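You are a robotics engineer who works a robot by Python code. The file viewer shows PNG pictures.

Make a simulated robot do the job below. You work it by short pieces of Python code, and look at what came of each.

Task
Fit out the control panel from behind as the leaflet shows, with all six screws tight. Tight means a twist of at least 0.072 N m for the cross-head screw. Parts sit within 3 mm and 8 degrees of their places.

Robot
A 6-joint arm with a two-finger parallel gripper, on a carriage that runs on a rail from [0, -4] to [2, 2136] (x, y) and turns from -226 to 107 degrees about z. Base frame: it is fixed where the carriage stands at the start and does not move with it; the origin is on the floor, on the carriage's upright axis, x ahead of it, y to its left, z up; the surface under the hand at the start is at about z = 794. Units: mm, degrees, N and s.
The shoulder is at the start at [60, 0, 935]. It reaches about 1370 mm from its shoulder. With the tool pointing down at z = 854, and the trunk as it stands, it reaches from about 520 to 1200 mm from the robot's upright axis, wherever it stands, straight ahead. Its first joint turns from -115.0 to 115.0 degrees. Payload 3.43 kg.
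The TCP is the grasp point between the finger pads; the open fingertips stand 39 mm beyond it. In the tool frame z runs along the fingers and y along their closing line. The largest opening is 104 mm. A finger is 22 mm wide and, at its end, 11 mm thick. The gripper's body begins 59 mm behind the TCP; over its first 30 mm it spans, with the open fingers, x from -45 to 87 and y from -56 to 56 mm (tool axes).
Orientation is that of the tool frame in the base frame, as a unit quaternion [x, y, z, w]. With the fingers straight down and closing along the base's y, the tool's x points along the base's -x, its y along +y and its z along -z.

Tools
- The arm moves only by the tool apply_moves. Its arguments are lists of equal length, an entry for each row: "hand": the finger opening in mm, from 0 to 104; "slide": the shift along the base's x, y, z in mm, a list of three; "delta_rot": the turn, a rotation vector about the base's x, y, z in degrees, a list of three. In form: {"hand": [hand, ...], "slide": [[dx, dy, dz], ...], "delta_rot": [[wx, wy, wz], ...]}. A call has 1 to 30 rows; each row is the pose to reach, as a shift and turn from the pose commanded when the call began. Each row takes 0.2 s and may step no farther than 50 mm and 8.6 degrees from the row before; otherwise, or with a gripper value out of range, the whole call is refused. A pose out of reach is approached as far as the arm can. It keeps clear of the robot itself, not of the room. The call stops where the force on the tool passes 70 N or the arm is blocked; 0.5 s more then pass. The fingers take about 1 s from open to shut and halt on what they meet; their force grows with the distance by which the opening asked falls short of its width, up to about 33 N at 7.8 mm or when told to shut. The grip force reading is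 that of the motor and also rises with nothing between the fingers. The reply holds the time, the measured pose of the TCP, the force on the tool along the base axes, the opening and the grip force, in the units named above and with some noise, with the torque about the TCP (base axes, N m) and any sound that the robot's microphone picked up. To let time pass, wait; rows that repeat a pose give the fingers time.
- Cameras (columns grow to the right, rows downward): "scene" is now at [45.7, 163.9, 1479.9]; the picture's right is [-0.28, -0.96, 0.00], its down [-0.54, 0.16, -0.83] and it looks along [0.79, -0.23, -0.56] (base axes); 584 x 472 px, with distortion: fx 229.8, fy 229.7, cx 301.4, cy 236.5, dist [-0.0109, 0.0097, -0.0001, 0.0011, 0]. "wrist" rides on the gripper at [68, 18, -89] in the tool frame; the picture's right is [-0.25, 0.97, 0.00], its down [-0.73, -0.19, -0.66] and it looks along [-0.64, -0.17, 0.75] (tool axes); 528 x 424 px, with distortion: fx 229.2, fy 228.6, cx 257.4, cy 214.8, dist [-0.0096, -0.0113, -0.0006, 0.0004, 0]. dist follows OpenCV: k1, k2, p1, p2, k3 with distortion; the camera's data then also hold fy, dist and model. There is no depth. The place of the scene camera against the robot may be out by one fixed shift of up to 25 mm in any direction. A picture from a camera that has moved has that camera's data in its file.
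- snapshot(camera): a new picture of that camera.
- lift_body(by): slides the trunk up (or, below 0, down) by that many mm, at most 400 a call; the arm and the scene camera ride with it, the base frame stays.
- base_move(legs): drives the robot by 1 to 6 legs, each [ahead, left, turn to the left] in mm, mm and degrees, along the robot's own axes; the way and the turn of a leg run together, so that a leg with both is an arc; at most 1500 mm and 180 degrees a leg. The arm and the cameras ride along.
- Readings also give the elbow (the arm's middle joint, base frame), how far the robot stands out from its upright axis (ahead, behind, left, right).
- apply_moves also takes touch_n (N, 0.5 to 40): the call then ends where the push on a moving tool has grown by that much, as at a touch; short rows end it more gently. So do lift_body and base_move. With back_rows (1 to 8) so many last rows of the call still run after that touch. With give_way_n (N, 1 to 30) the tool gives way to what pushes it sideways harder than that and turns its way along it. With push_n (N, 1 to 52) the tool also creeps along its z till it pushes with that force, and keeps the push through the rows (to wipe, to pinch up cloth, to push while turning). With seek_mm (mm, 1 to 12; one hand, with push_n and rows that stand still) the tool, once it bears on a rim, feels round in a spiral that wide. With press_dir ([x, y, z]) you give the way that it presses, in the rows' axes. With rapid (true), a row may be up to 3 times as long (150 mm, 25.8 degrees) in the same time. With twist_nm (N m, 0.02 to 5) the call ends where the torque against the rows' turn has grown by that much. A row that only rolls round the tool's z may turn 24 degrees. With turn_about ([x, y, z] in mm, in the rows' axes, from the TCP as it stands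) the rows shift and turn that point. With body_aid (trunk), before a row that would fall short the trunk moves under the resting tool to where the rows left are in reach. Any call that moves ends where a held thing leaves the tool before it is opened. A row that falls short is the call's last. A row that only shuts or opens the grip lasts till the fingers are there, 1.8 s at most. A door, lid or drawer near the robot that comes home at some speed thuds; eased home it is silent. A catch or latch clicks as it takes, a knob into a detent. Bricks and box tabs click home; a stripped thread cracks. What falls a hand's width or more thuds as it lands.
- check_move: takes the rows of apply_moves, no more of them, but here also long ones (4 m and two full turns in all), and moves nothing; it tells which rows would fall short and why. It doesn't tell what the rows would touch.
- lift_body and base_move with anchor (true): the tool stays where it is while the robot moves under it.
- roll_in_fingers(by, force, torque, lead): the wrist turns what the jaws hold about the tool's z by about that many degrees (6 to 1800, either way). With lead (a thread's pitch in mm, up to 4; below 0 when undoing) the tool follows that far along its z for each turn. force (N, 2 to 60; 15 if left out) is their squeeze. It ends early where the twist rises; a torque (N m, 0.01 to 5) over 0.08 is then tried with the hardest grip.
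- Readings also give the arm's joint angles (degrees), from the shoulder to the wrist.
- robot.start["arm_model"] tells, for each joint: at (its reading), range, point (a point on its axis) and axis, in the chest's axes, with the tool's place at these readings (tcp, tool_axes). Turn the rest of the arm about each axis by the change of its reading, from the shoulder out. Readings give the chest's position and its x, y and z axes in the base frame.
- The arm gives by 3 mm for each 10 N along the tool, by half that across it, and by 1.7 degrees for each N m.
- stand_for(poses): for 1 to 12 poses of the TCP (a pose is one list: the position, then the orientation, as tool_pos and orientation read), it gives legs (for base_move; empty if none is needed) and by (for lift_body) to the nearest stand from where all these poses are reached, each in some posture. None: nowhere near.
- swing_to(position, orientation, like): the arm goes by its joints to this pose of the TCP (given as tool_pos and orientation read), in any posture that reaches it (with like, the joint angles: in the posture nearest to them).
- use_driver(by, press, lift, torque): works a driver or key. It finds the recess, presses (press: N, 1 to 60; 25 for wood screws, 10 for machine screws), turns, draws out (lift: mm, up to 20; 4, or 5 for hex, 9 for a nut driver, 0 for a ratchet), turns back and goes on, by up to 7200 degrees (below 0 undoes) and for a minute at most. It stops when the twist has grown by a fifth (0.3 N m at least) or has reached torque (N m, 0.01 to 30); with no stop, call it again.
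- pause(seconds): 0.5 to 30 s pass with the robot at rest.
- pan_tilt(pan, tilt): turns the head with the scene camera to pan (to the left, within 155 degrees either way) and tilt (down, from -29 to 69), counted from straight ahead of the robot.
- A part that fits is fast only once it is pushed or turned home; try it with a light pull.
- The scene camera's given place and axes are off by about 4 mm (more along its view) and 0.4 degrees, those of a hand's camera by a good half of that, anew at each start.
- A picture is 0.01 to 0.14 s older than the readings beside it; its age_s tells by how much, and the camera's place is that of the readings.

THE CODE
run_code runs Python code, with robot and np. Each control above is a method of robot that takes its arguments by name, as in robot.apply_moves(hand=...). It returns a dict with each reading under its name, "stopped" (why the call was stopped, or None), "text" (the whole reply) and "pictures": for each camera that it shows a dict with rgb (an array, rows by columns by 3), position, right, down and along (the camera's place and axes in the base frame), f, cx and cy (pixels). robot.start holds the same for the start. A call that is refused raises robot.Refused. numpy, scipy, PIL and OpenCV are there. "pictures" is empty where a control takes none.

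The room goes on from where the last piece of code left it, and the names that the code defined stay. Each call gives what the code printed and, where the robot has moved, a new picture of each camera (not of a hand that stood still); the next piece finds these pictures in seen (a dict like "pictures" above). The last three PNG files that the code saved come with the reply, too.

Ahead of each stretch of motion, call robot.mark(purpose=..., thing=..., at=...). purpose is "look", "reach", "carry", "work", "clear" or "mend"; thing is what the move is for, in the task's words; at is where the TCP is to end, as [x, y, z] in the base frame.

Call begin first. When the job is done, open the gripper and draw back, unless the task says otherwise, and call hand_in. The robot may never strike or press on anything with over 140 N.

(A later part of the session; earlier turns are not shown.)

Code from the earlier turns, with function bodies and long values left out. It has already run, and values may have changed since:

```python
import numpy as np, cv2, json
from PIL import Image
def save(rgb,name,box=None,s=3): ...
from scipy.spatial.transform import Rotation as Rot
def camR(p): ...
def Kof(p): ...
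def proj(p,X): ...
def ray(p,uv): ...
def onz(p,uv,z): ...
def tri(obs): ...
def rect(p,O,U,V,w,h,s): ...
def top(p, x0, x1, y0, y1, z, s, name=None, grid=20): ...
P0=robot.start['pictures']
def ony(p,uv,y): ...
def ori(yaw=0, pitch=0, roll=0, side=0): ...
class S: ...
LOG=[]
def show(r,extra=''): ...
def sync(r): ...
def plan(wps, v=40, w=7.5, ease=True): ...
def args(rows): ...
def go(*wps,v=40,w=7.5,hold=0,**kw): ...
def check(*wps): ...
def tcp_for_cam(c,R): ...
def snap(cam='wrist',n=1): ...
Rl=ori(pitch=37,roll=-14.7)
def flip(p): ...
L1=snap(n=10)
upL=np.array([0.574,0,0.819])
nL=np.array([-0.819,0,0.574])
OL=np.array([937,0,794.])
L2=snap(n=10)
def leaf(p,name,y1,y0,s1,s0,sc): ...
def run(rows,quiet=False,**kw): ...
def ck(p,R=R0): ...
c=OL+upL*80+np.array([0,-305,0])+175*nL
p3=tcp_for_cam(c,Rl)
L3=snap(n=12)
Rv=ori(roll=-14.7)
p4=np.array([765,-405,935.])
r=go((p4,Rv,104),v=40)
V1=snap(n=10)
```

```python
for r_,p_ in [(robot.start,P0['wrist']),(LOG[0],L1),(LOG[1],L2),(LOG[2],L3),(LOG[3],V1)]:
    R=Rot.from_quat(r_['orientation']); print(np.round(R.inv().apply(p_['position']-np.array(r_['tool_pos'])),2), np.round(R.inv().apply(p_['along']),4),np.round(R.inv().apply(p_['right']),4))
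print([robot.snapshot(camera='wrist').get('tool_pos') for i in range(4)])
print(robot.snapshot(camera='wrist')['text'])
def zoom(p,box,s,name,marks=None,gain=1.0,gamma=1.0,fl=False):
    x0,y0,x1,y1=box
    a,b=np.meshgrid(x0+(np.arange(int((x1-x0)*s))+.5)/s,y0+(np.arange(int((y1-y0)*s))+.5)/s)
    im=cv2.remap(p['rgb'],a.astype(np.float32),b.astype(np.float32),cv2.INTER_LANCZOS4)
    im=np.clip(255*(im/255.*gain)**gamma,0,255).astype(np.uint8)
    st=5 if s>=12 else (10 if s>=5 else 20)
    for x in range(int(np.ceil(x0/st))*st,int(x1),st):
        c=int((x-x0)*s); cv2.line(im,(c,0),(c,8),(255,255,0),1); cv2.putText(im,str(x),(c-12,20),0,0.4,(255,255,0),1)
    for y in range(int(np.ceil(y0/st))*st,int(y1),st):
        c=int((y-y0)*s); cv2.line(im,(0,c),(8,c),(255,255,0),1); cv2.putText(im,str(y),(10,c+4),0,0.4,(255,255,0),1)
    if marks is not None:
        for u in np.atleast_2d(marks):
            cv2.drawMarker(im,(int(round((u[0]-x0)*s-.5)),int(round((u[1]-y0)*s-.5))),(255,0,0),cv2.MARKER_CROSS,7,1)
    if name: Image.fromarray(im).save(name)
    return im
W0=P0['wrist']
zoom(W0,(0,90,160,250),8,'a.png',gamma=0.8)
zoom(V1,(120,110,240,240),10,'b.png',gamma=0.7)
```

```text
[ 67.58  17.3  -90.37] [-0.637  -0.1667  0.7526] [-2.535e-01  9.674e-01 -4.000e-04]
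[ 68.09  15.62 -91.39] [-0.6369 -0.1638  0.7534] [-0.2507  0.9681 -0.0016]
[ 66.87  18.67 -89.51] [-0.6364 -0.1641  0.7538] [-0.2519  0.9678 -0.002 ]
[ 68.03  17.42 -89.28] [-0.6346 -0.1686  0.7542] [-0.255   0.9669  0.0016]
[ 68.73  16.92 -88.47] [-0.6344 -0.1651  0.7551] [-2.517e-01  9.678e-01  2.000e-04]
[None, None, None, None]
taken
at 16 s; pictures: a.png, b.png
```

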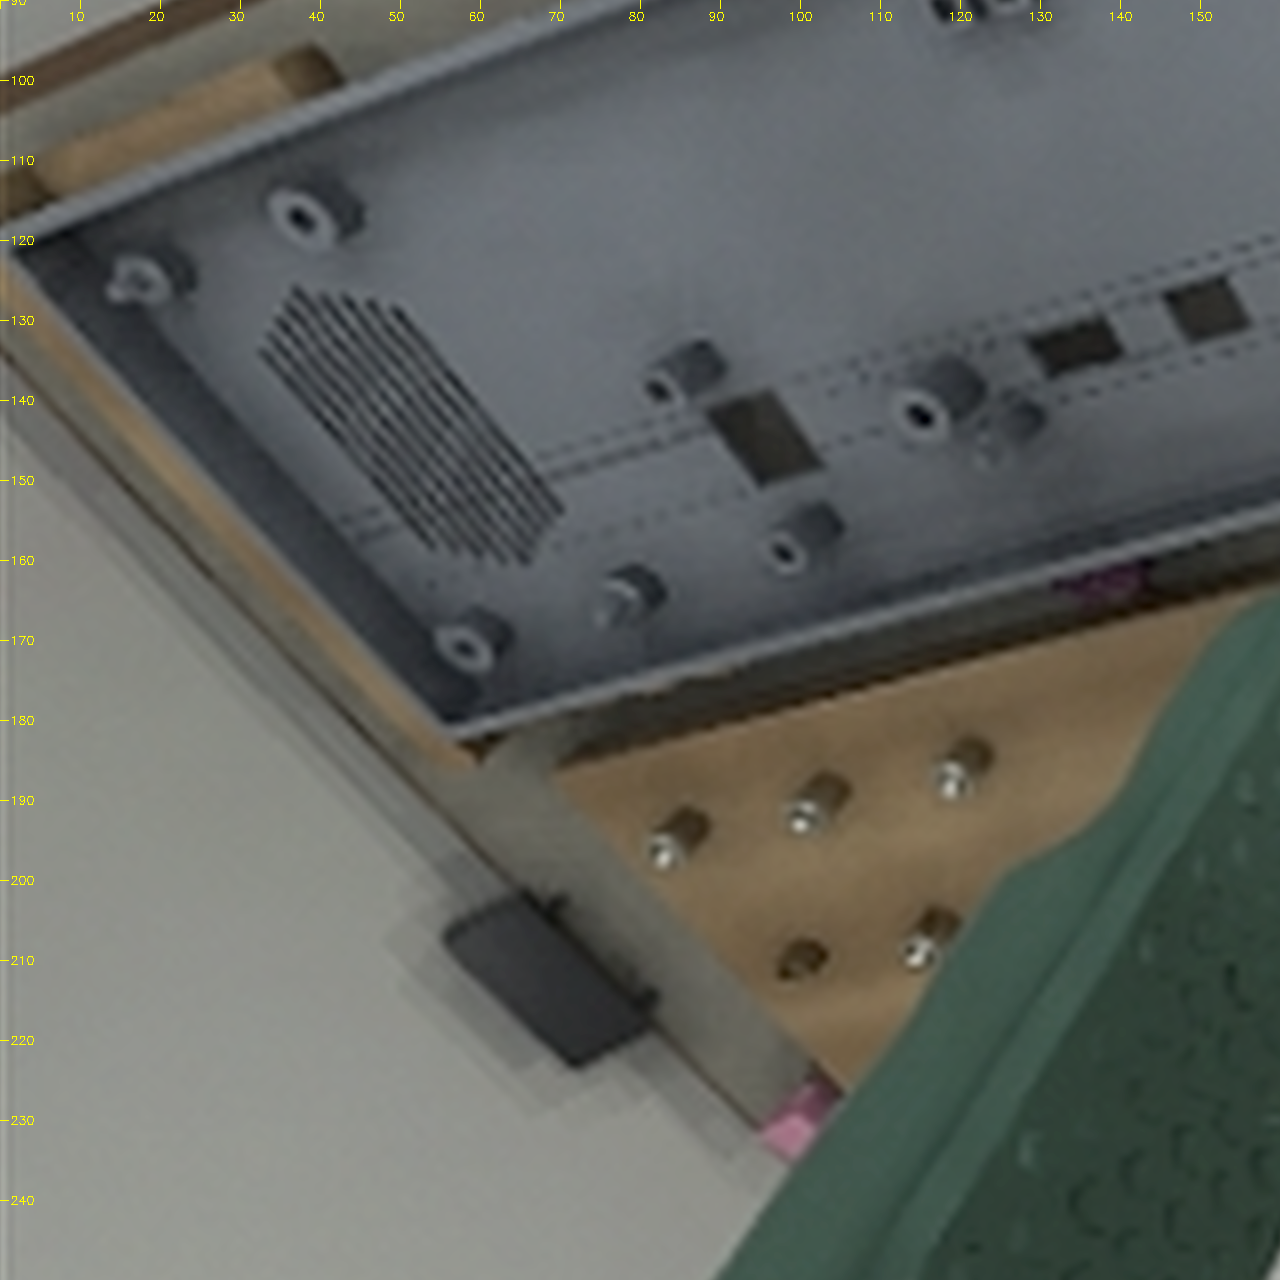

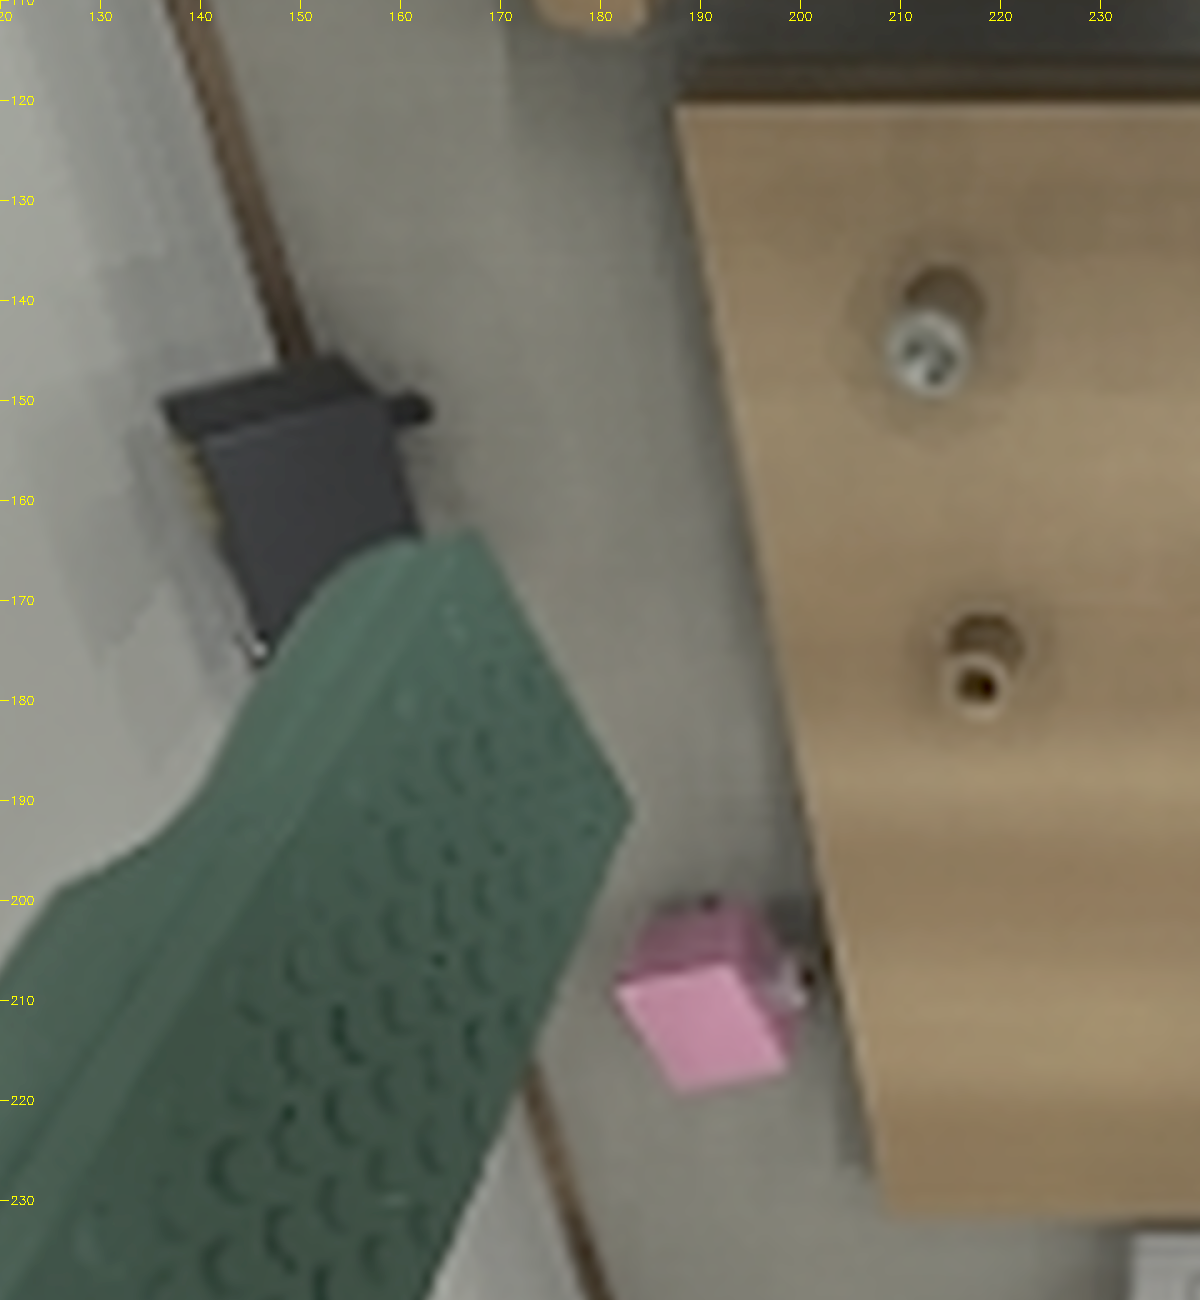

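```python
def T(name,*obs):
    X,e=tri(obs); print(name,np.round(X,1),[list(x) for x in e]); return X
def fl(u,v): return (527-(u/3-.5),423-(130+v/3-.5))
T('boss RR',(W0,(58.2,171)),(V1,fl(982,633)))
T('boss pcbR',(W0,(115.3,141.8)),(V1,fl(478,712)))
T('sock sw far',(W0,(98,159)),(V1,fl(661,640)))
T('sock sw near',(W0,(82.5,138.3)),(V1,fl(642,800)))
T('red hole c1',(W0,(88.5,141)),(V1,fl(692,761)))
T('red hole c2',(W0,(102.8,148.3)),(V1,fl(637,689)))
T('wall corner',(W0,(54.5,182.5)),(V1,fl(1033,566)))
T('tray corner',(W0,(69,186.5)),(V1,(187.3,120.3)))
T('screw',(W0,(83,196.7)),(V1,(212.8,145.5)))
T('empty post',(W0,(99,211)),(V1,(217.8,178.5)))
T('rca corner',(W0,(55.3,207.3)),(V1,(140,154.3)))
T('rca corner2',(W0,(65.5,201)),(V1,(158.5,149.7)))
T('rca peg',(W0,(70.5,202.3)),(V1,(163.2,150.8)))
T('pink corner',(W0,(94.7,232)),(V1,(181.3,208.5)))
T('pink corner2',(W0,(99.5,229)),(V1,(192.8,206.3)))
print(onz(V1,[(136,110),(149,145),(173,218),(179,240)],780))
print(onz(W0,[(0,133),(30,166),(60,196)],780))
print(onz(V1,[(136,110),(149,145),(173,218),(179,240)],790))
print(onz(W0,[(0,133),(30,166),(60,196)],790))
zoom(V1,(290,80,400,140),13,'a.png',gamma=0.6)
zoom(V1,(280,160,380,235),13,'b.png',gamma=0.9)
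```

```text
boss RR [ 736.7 -453.3  807.1] [[np.float64(-0.1), np.float64(-0.1)], [np.float64(0.0), np.float64(0.2)]]
boss pcbR [ 716.9 -321.5  813.7] [[np.float64(-0.1), np.float64(-0.1)], [np.float64(0.0), np.float64(0.1)]]
sock sw far [ 733.7 -365.8  814.2] [[np.float64(-0.1), np.float64(-0.2)], [np.float64(0.0), np.float64(0.3)]]
sock sw near [ 699.5 -365.9  813.4] [[np.float64(0.0), np.float64(0.1)], [np.float64(0.0), np.float64(-0.3)]]
red hole c1 [ 708.6 -374.5  796.6] [[np.float64(-0.2), np.float64(-0.2)], [np.float64(0.0), np.float64(0.4)]]
red hole c2 [ 724.3 -358.1  799.7] [[np.float64(-0.1), np.float64(-0.1)], [np.float64(0.0), np.float64(0.3)]]
wall corner [ 751.4 -468.6  815.2] [[np.float64(0.1), np.float64(0.2)], [np.float64(-0.1), np.float64(-0.5)]]
tray corner [ 772.3 -473.8  794.3] [[np.float64(-0.2), np.float64(-0.2)], [np.float64(0.1), np.float64(0.5)]]
screw [ 791.6 -449.3  808.8] [[np.float64(-0.1), np.float64(-0.2)], [np.float64(0.0), np.float64(0.4)]]
empty post [ 831.5 -449.3  804.4] [[np.float64(0.0), np.float64(0.1)], [np.float64(0.0), np.float64(-0.3)]]
rca corner [ 801.8 -526.1  804.7] [[np.float64(0.1), np.float64(0.3)], [np.float64(-0.1), np.float64(-0.6)]]
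rca corner2 [ 802.1 -511.6  791.1] [[np.float64(0.3), np.float64(0.8)], [np.float64(-0.2), np.float64(-1.6)]]
rca peg [ 807.7 -509.4  786.2] [[np.float64(-0.1), np.float64(-0.1)], [np.float64(0.0), np.float64(0.2)]]
pink corner [ 878.7 -500.9  801.6] [[np.float64(-0.1), np.float64(-0.5)], [np.float64(-0.1), np.float64(0.8)]]
pink corner2 [ 874.8 -485.8  801.1] [[np.float64(-0.0), np.float64(-0.2)], [np.float64(-0.0), np.float64(0.3)]]
[[ 766.19431689 -527.96299405  780.        ]
 [ 803.48476489 -526.06611868  780.        ]
 [ 912.99503329 -525.47430239  780.        ]
 [ 959.22854253 -527.25199827  780.        ]]
[[ 659.13236342 -524.69854845  780.        ]
 [ 722.64408154 -526.5939983   780.        ]
 [ 792.28574572 -525.45227527  780.        ]]
[[ 763.24440684 -522.9459774   790.        ]
 [ 798.99837161 -521.12725924  790.        ]
 [ 903.99647403 -520.55982763  790.        ]
 [ 948.32501791 -522.26427688  790.        ]]
[[ 658.45942914 -512.38811945  790.        ]
 [ 720.20742279 -514.23093253  790.        ]
 [ 787.91513351 -513.12091522  790.        ]]
at 16 s; pictures: a.png, b.png
```

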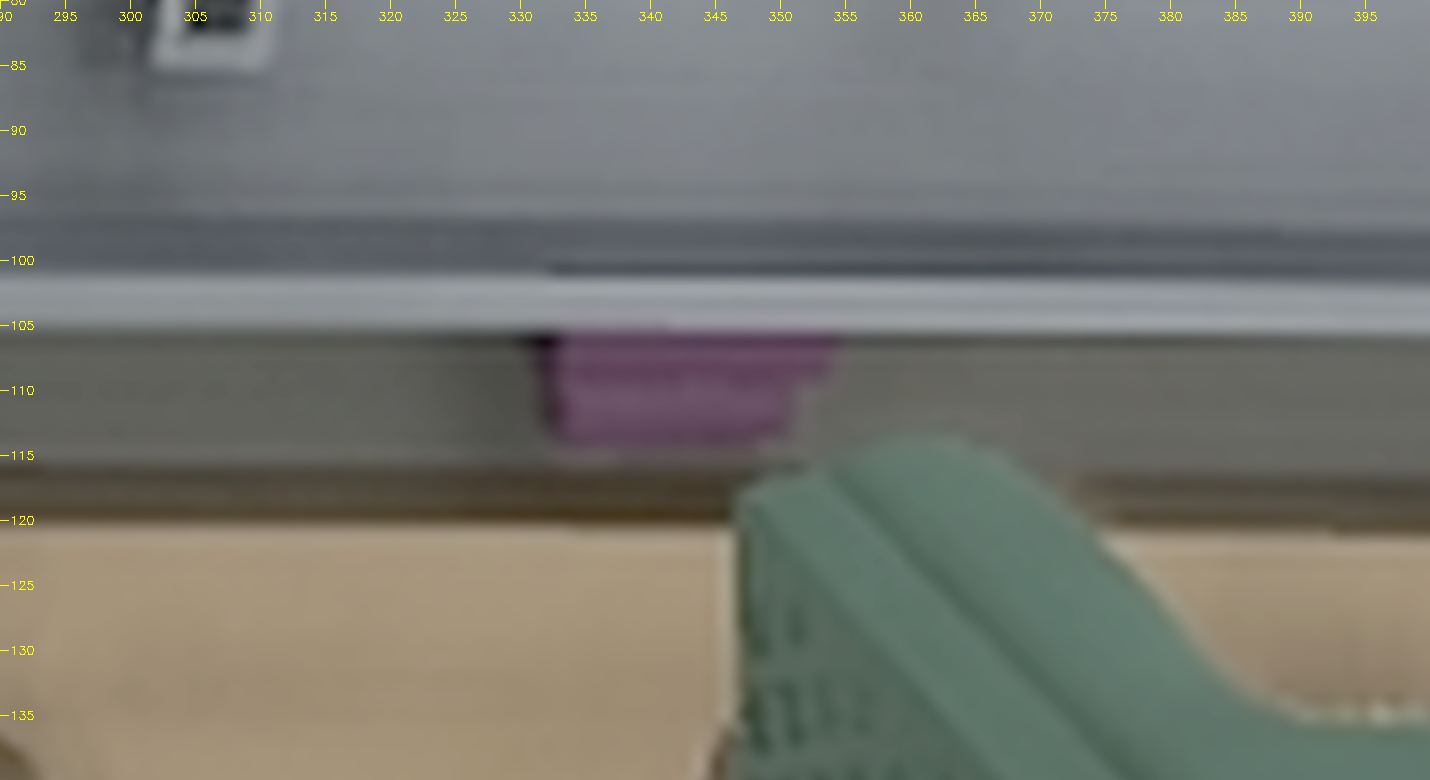

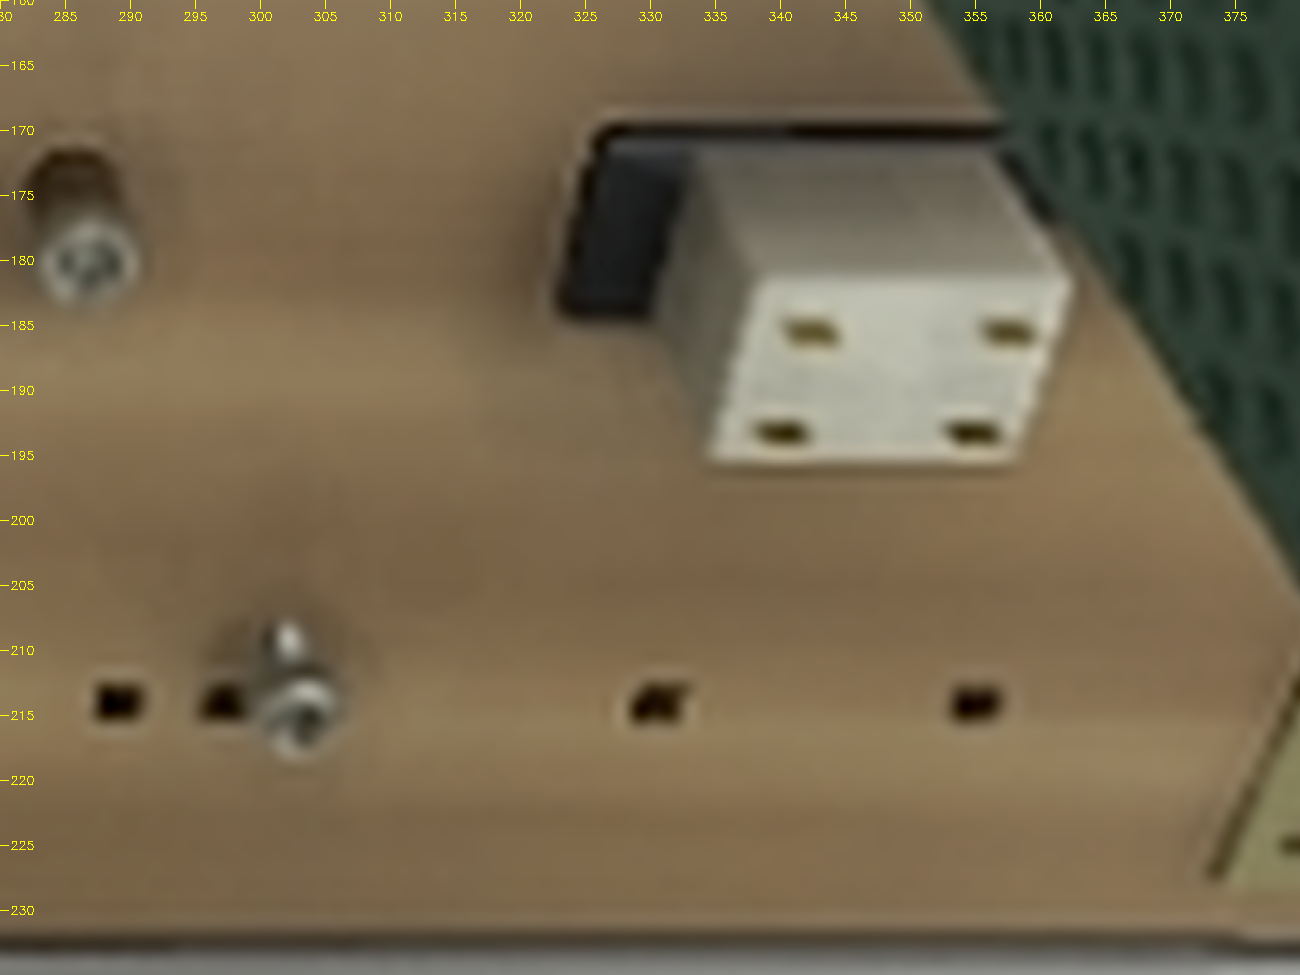

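```python
def nom_tool(p):
    # tool pose from the camera's given pose
    Rc=camR(p).T  # columns: cam axes in base
    U,_,Vt=np.linalg.svd(Rc@RCT.T); Rt=U@Vt
    return p['position']-Rt@CT, Rot.from_matrix(Rt)
a=np.array([-0.6356,-0.1662,0.7539]); rr=np.array([-0.2530,0.9675,0.0]); rr-=a*(rr@a)/(a@a); a/=np.linalg.norm(a); rr/=np.linalg.norm(rr)
RCT=np.array([rr,np.cross(a,rr),a]).T; CT=np.array([68,17.6,-89.3])
for p_ in (W0,L1,L2,L3,V1):
    t,R=nom_tool(p_); print(np.round(t,2),np.round(R.as_quat(),4))
print([ (np.round(x['tool_pos'],1)) for x in LOG])
def toolcam(p):
    q=dict(p); q['position']=CT.copy(); q['right'],q['down'],q['along']=RCT.T; return q
TC=toolcam(V1)
zoom(L3,(130,150,200,220),16,'a.png',gamma=0.6)
zoom(L3,(335,100,405,170),16,'b.png',gamma=0.6)
```

```text
[ 702.89  -99.05 1050.8 ] [ 2.e-04  1.e+00 -1.e-04 -0.e+00]
[ 969.8  -153.53 1047.12] [-0.1203  0.9414 -0.0407  0.3123]
[ 993.64 -311.22 1019.2 ] [-0.1209  0.9411 -0.0393  0.3133]
[ 950.91 -305.67  931.04] [-0.1208  0.9402 -0.0424  0.3157]
[ 765.   -405.66  933.53] [-0.1286  0.9917  0.001   0.001 ]
[array([ 970.7, -151.9, 1045.1]), array([ 993.1, -312.8, 1018.5]), array([ 950.9, -305.2,  931.1]), array([ 765.7, -404.9,  934.5])]
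at 16 s; pictures: a.png, b.png
```

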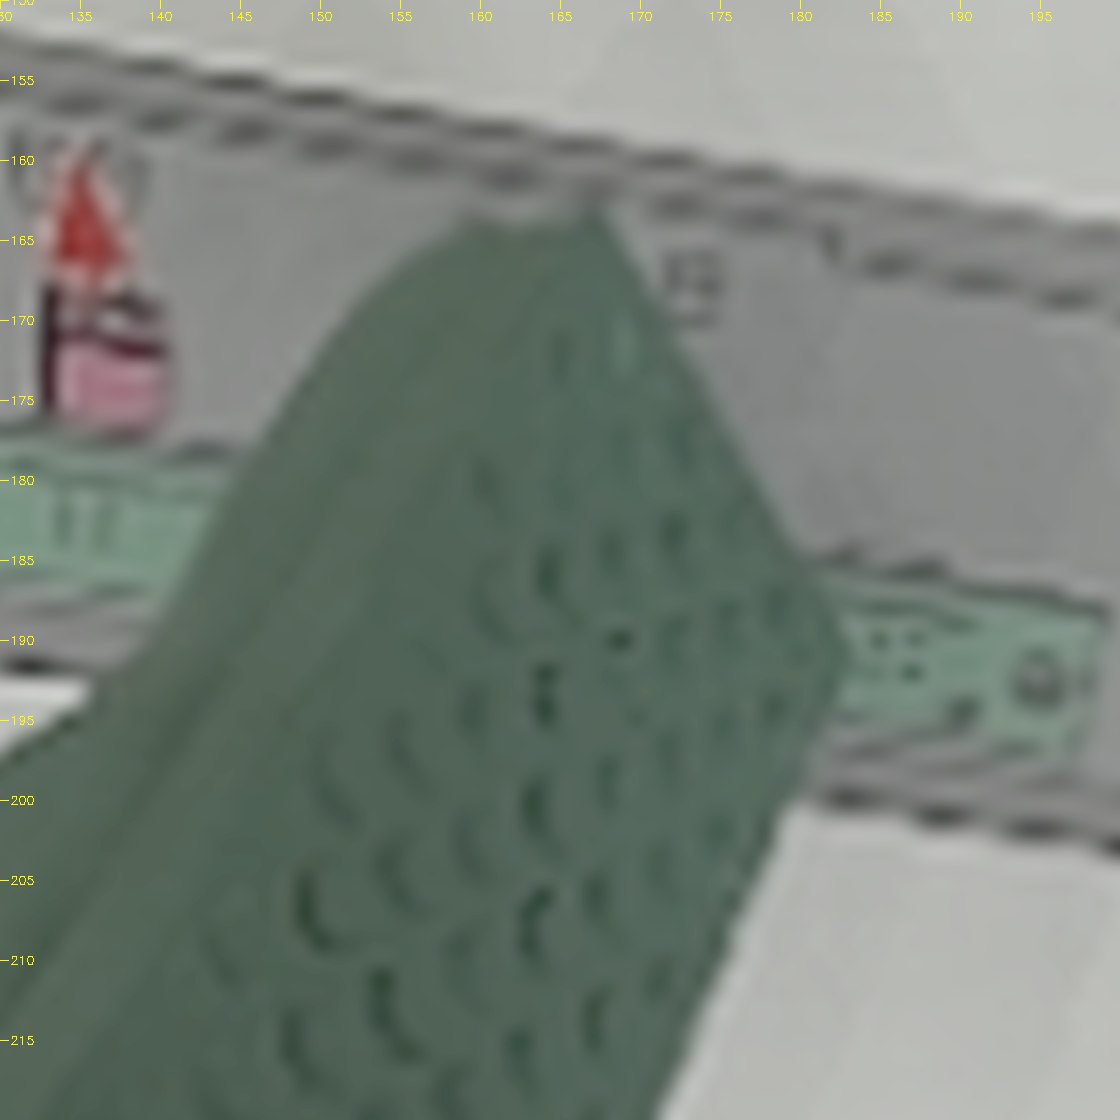

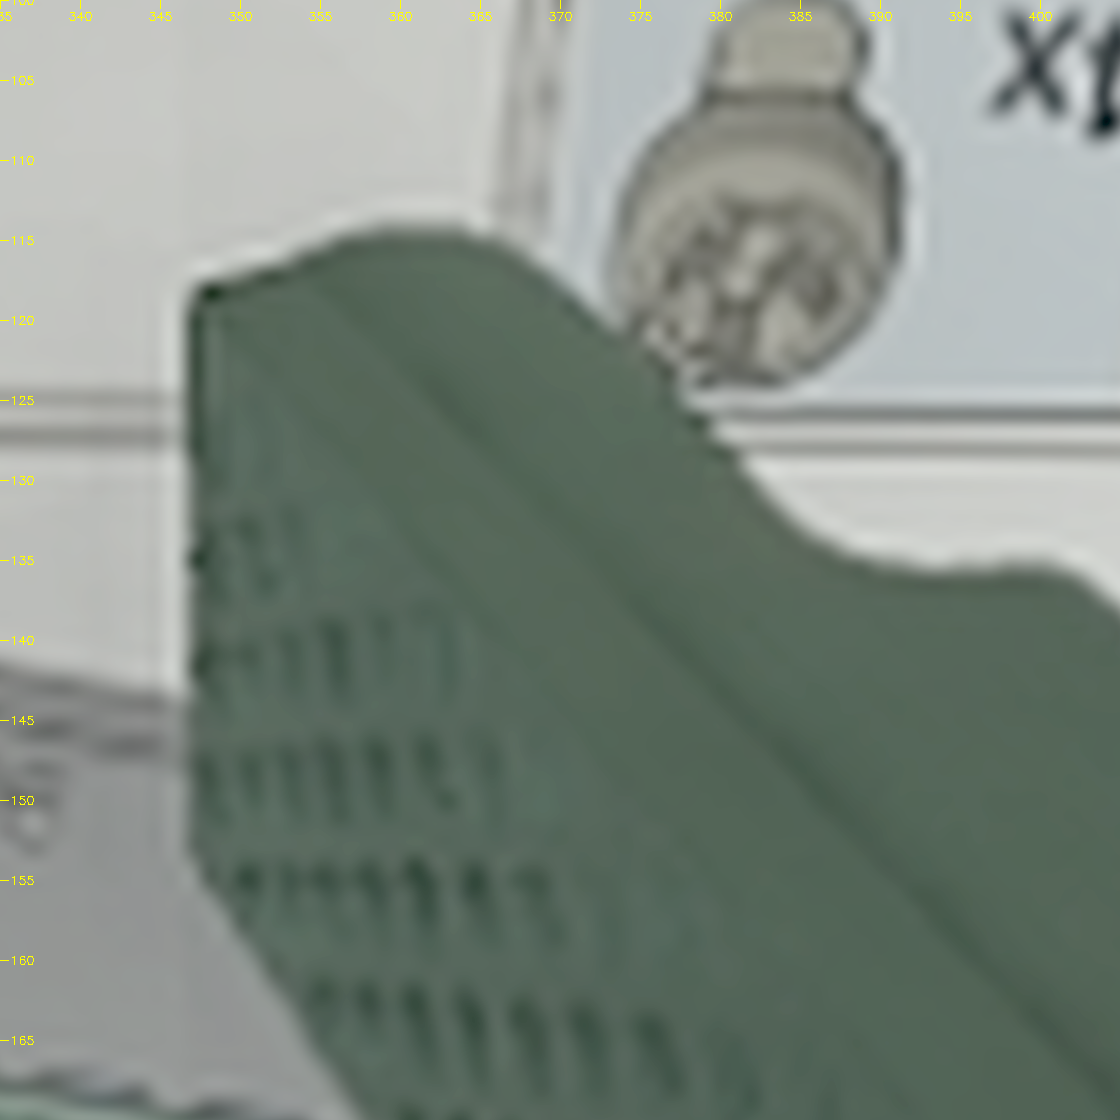

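```python
print(ony(TC,[(167.3,162.5),(183.2,191)],-52.05)); print(ony(TC,[(346.8,118),(346.8,153.5)],52.05))
def flp(u,v): return (527-(u/3-.5),423-(130+v/3-.5))
print(ony(TC,[flp(1160,37),flp(1240,122)],-52.05)); print(ony(TC,[flp(372,162),flp(338,293)],52.05))
print(proj(TC,[[11,-52,39],[-11,-52,39],[11,52,39],[-11,52,39]]))
zoom(W0,(335,165,395,215),16,'a.png',gamma=0.8)
top(W0,620,940,-300,80,798,4,'b.png')
```

```text
[[ 17.03409476 -52.05        35.73859717]
 [ -4.31025041 -52.05        35.21141898]]
[[18.12966661 52.05       31.97654767]
 [-2.52143163 52.05       32.52284804]]
[[ -1.89126743 -52.05       -34.6908796 ]
 [ 16.33044349 -52.05       -33.75252264]]
[[ -1.77661656  52.05       -35.02284935]
 [ 18.18053654  52.05       -35.57359362]]
[[173.67075265 168.30557484]
 [189.02003083 195.49241917]
 [343.09517304 126.49232516]
 [343.71590273 161.07665749]]
at 16 s; pictures: a.png, b.png
```

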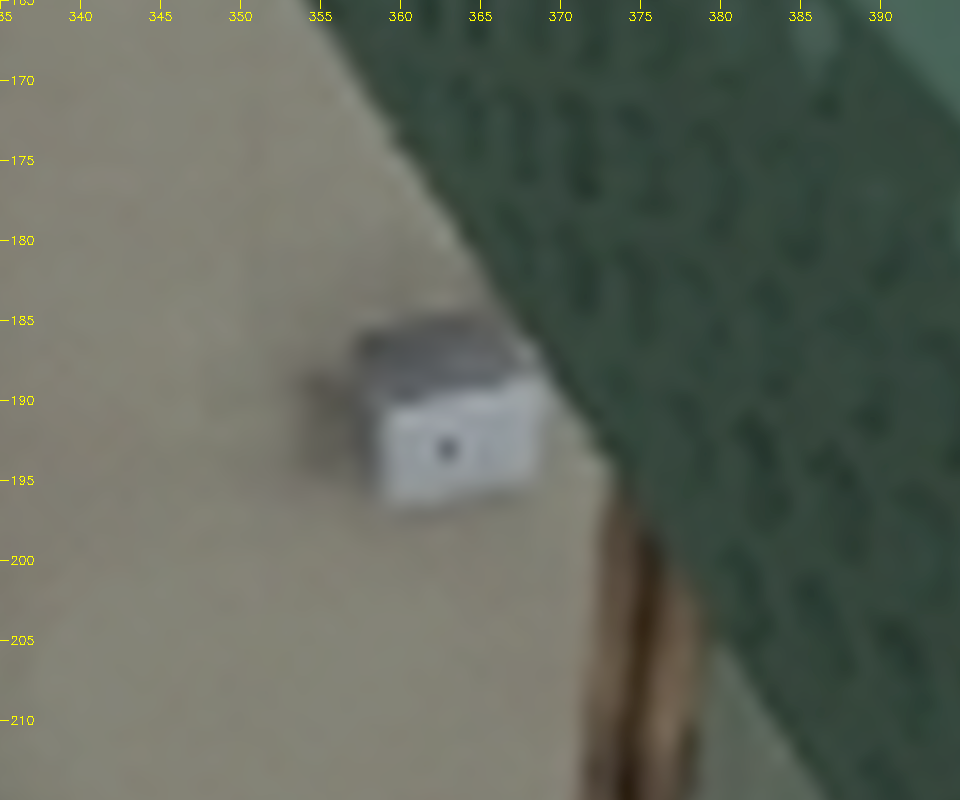

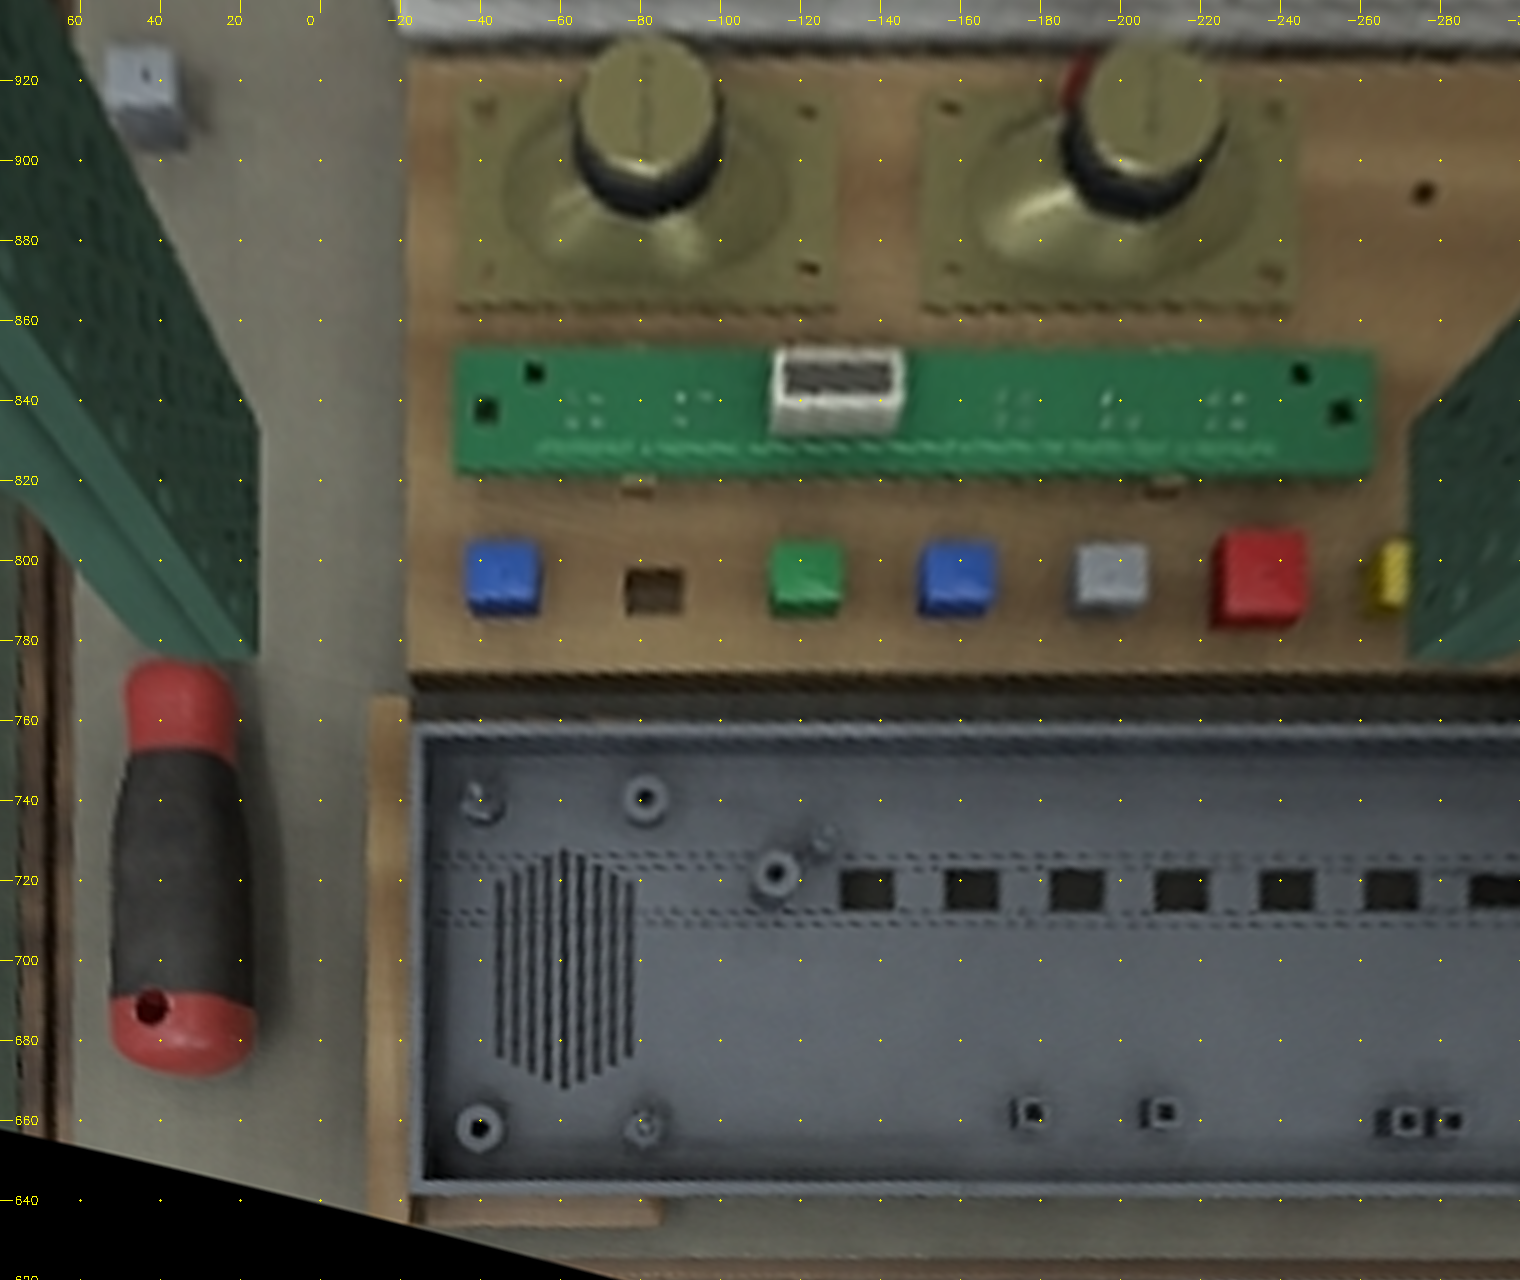

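```python
RX=ori(yaw=-90)
robot.mark(purpose='reach',thing='grey key cap',at=[794,-197,840])
r=go(([748,-290,885],RX,62),v=40,w=8.4)
V2=snap(n=10)
print(nom_tool(V2)[0])
zoom(V2,(100,0,460,270),4,'a.png',gamma=0.7)
```

```text
t 18.7 pos [748.7, -291.3, 883.7] cmd [ 748. -290.  885.] rot err [-0.16  0.16  0.  ] F [-0.3, -0.1, 0.4] M [0.07, 0.0, 0.03] w 61.5 gf 0.1 stop None
    joints allow a turn about the tool's z of: [110.0, -220.0]
[ 748.91393675 -291.59969478  885.19302304]
at 19 s; pictures: scene, wrist, a.png
```

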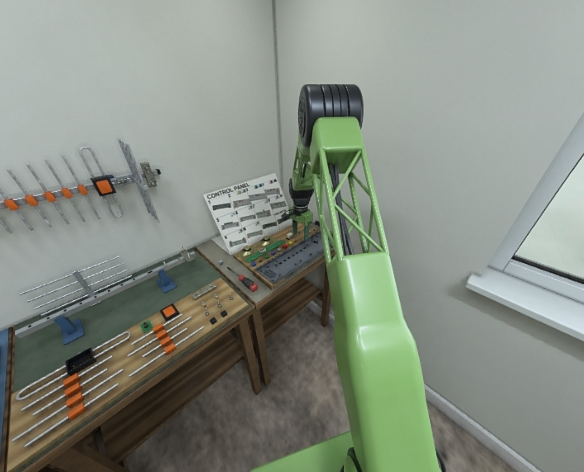

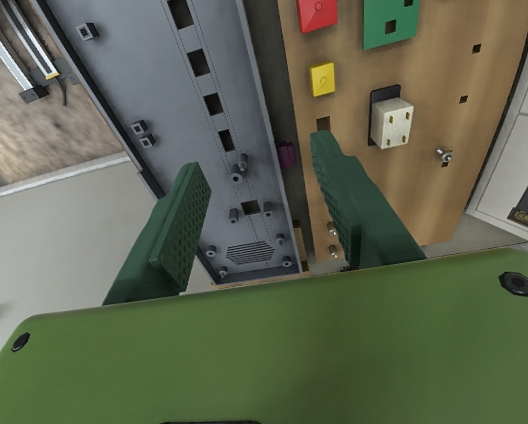

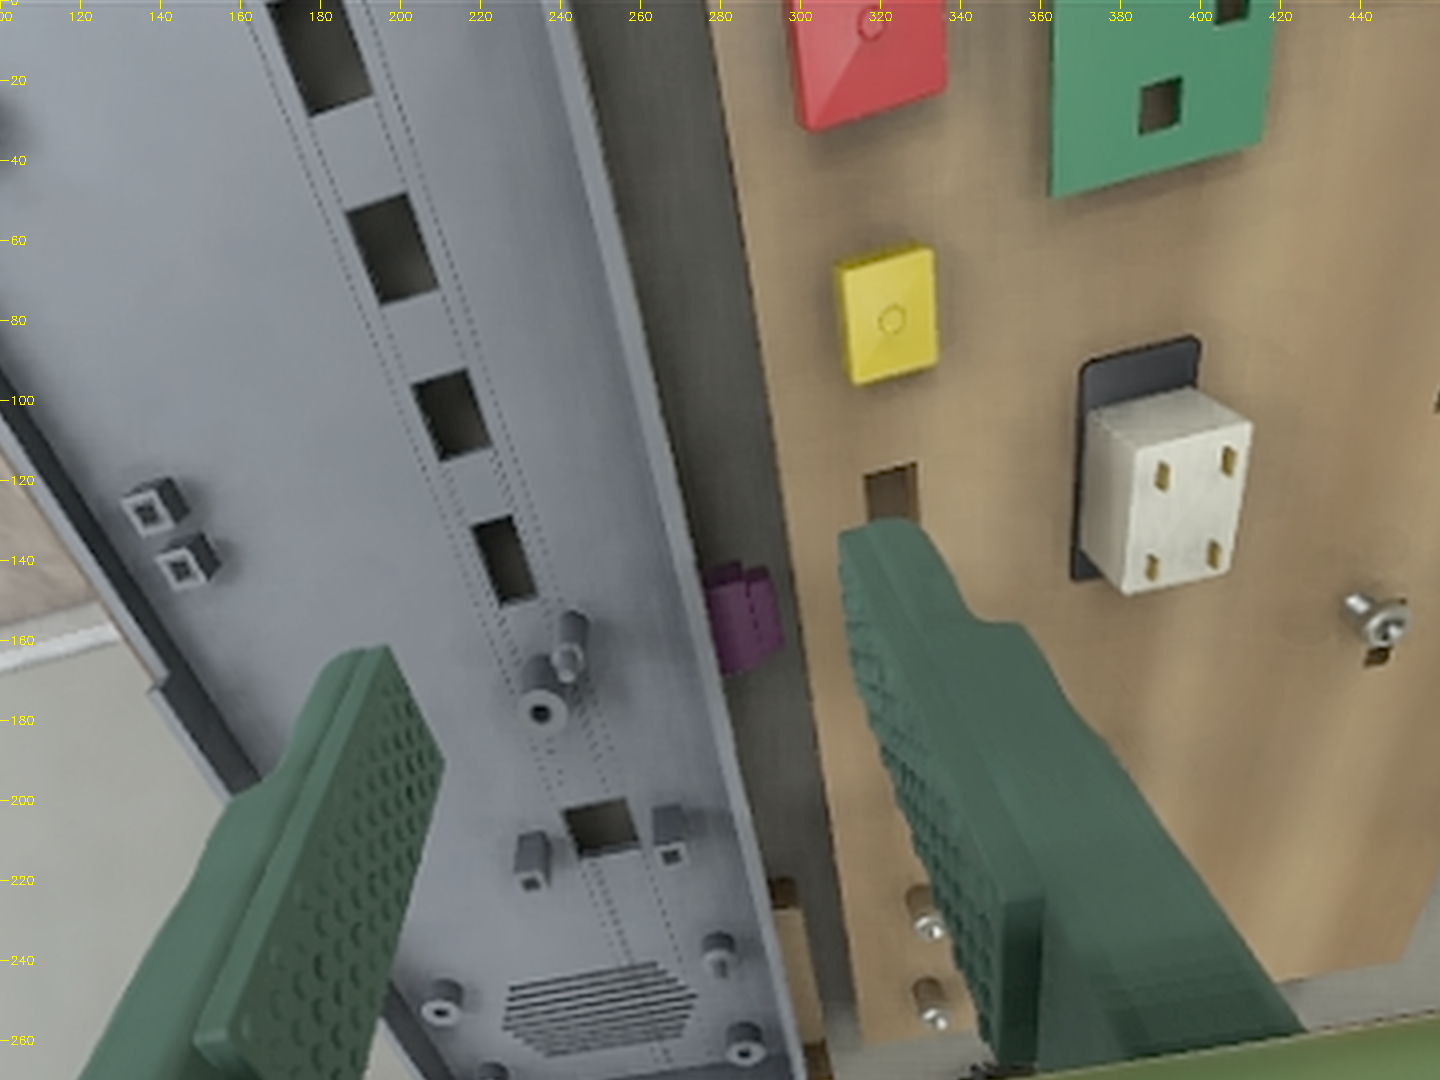

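```python
V2=snap(n=25)
zoom(V2,(265,130,315,180),20,'a.png',gamma=0.55,gain=1.3)
zoom(V2,(175,150,225,200),16,'b.png',gamma=0.7)
zoom(V2,(300,120,350,175),16,'c.png',gamma=0.7)
```

```text
at 19 s; pictures: a.png, b.png, c.png
```

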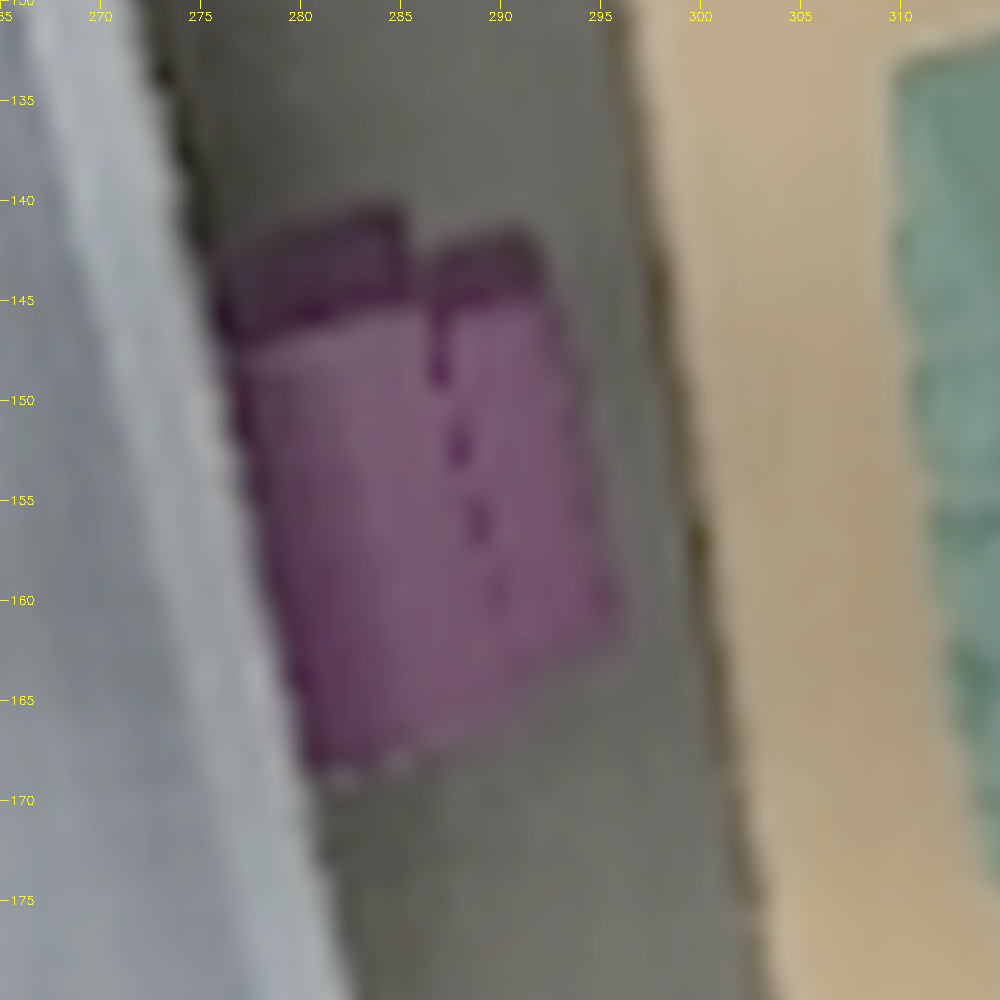

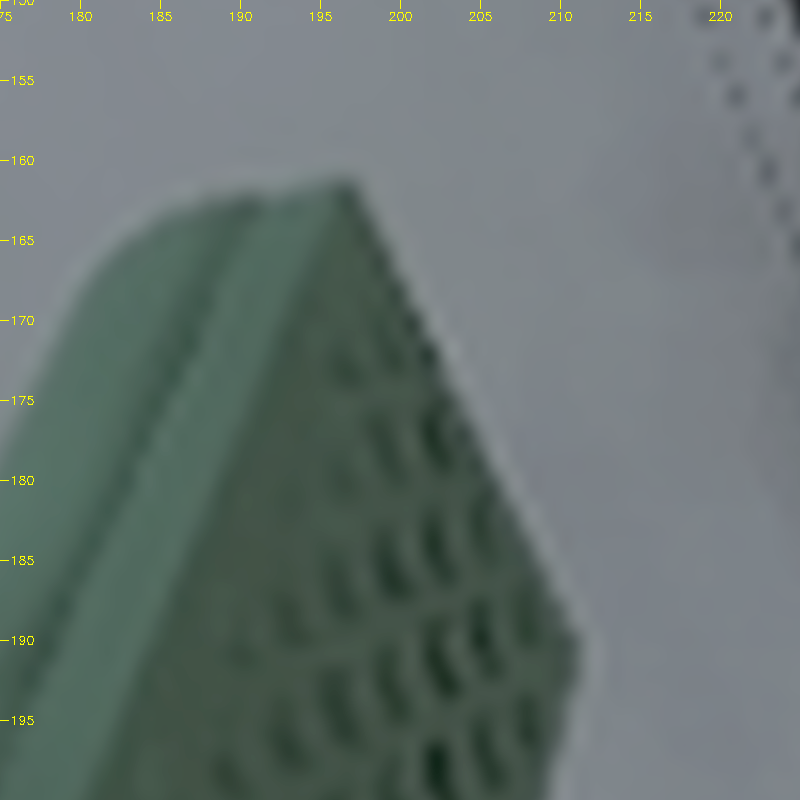

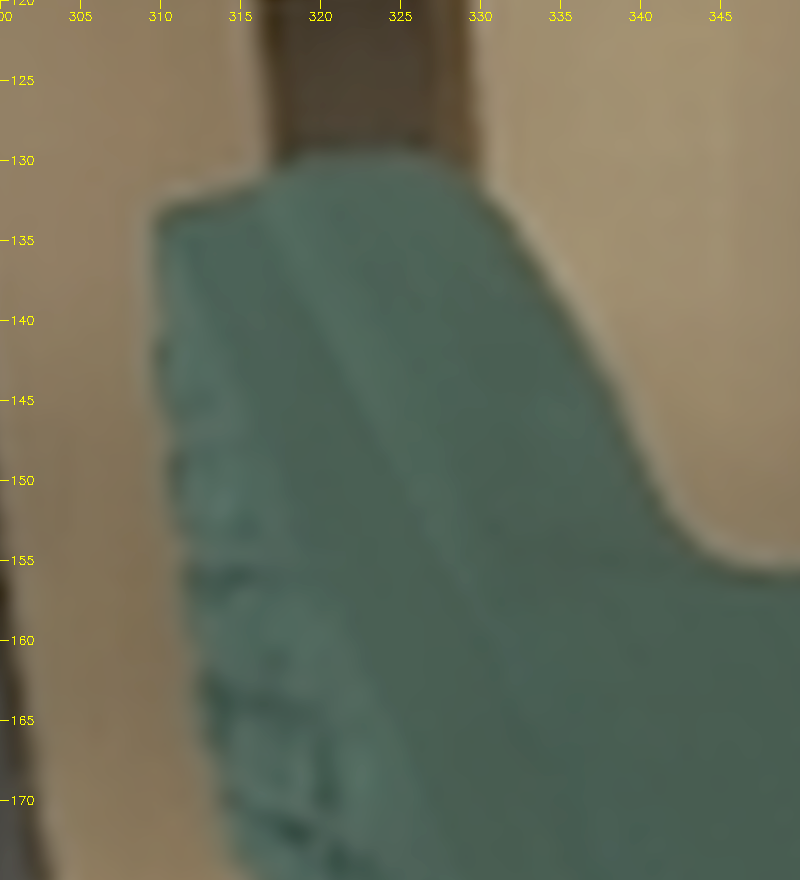

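```python
print(ony(TC,[(196.6,161),(211.4,190.3)],-30.75)); print(ony(TC,[(309.6,132.8)],30.75))
print(ony(TC,[(100+197/4,1043/4),(100+222/4,1065/4)],-30.75),ony(TC,[(100+1003/4,897/4)],30.75))
T('p far-right stem top',(V1,(333,114.3)),(V2,(296,162.3)))
T('p far-left stem top',(V1,(351,114.0)),(V2,(292.3,144.8)))
T('p body left',(V1,(354.3,109.3)),(V2,(286.3,144.8)))
T('screw loose head',(V1,(303.3,215.3)),(V2,(100+1386/4,625/4)))
T('screw loose tip',(V1,(301.8,208)),(V2,(100+1350/4,600/4)))
T('boss pcbR',(V2,(100+541/4,712/4)),(V1,fl(478,712)))
T('boss RR',(V2,(100+745/4,1052/4)),(V1,fl(982,633)))
T('sock sw far',(V2,(100+671/4,856/4)),(V1,fl(661,640)))
T('sw top',(V2,(100+1127/4,595/4)),(V1,(338.3,181.3)))
T('sw top',(V2,(100+1252/4,423/4)),(V1,(358.3,195.3)))
T('sw top',(V2,(100+1136/4,450/4)),(V1,(362.6,181.3)))
print(onz(V2,[(277,147.8),(286.3,144.8),(292.3,144.8),(296,162.3),(291,165.8),(280.5,168.5)],791))
```

```text
[[ 17.31498767 -30.75        26.83799066]
 [ -4.03141667 -30.75        27.90779374]]
[[21.84536075 30.75       16.61510895]]
[[ 19.65800446 -30.75       -44.00689065]
 [ 16.15006246 -30.75       -43.64695221]] [[ 22.13592017  30.75       -45.96674407]]
p far-right stem top [ 772.2 -330.3  783.7] [[np.float64(-1.2), np.float64(3.0)], [np.float64(-3.2), np.float64(-0.4)]]
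p far-left stem top [ 771.6 -312.4  784.2] [[np.float64(-1.4), np.float64(2.9)], [np.float64(-3.3), np.float64(-0.4)]]
p body left [ 766.7 -310.7  785.2] [[np.float64(-1.4), np.float64(2.9)], [np.float64(-3.2), np.float64(-0.4)]]
screw loose head [ 893.1 -345.9  800.8] [[np.float64(-0.2), np.float64(2.0)], [np.float64(-3.8), np.float64(-0.7)]]
screw loose tip [ 892.3 -346.2  788. ] [[np.float64(-0.3), np.float64(2.6)], [np.float64(-4.6), np.float64(-0.8)]]
boss pcbR [ 719.6 -319.4  806.6] [[np.float64(-2.6), np.float64(-0.2)], [np.float64(-1.8), np.float64(3.0)]]
boss RR [ 740.3 -455.6  799.9] [[np.float64(-1.9), np.float64(-0.4)], [np.float64(-0.5), np.float64(3.0)]]
sock sw far [ 737.2 -365.2  807.3] [[np.float64(-2.6), np.float64(-0.3)], [np.float64(-1.3), np.float64(3.3)]]
sw top [ 833.8 -318.1  813.2] [[np.float64(-5.0), np.float64(-0.8)], [np.float64(-0.8), np.float64(3.2)]]
sw top [ 851.4 -291.1  814.1] [[np.float64(-5.1), np.float64(-0.5)], [np.float64(-0.6), np.float64(2.6)]]
sw top [ 833.5 -291.4  812.8] [[np.float64(-5.0), np.float64(-0.5)], [np.float64(-0.8), np.float64(2.8)]]
[[ 761.10062504 -309.66389584  791.        ]
 [ 769.17955488 -309.01264685  791.        ]
 [ 774.05001725 -310.2828229   791.        ]
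 [ 774.66762695 -327.28162212  791.        ]
 [ 769.82721685 -329.61166455  791.        ]
 [ 760.21517519 -329.92876326  791.        ]]
at 19 s; pictures: none, as the robot has not moved
```

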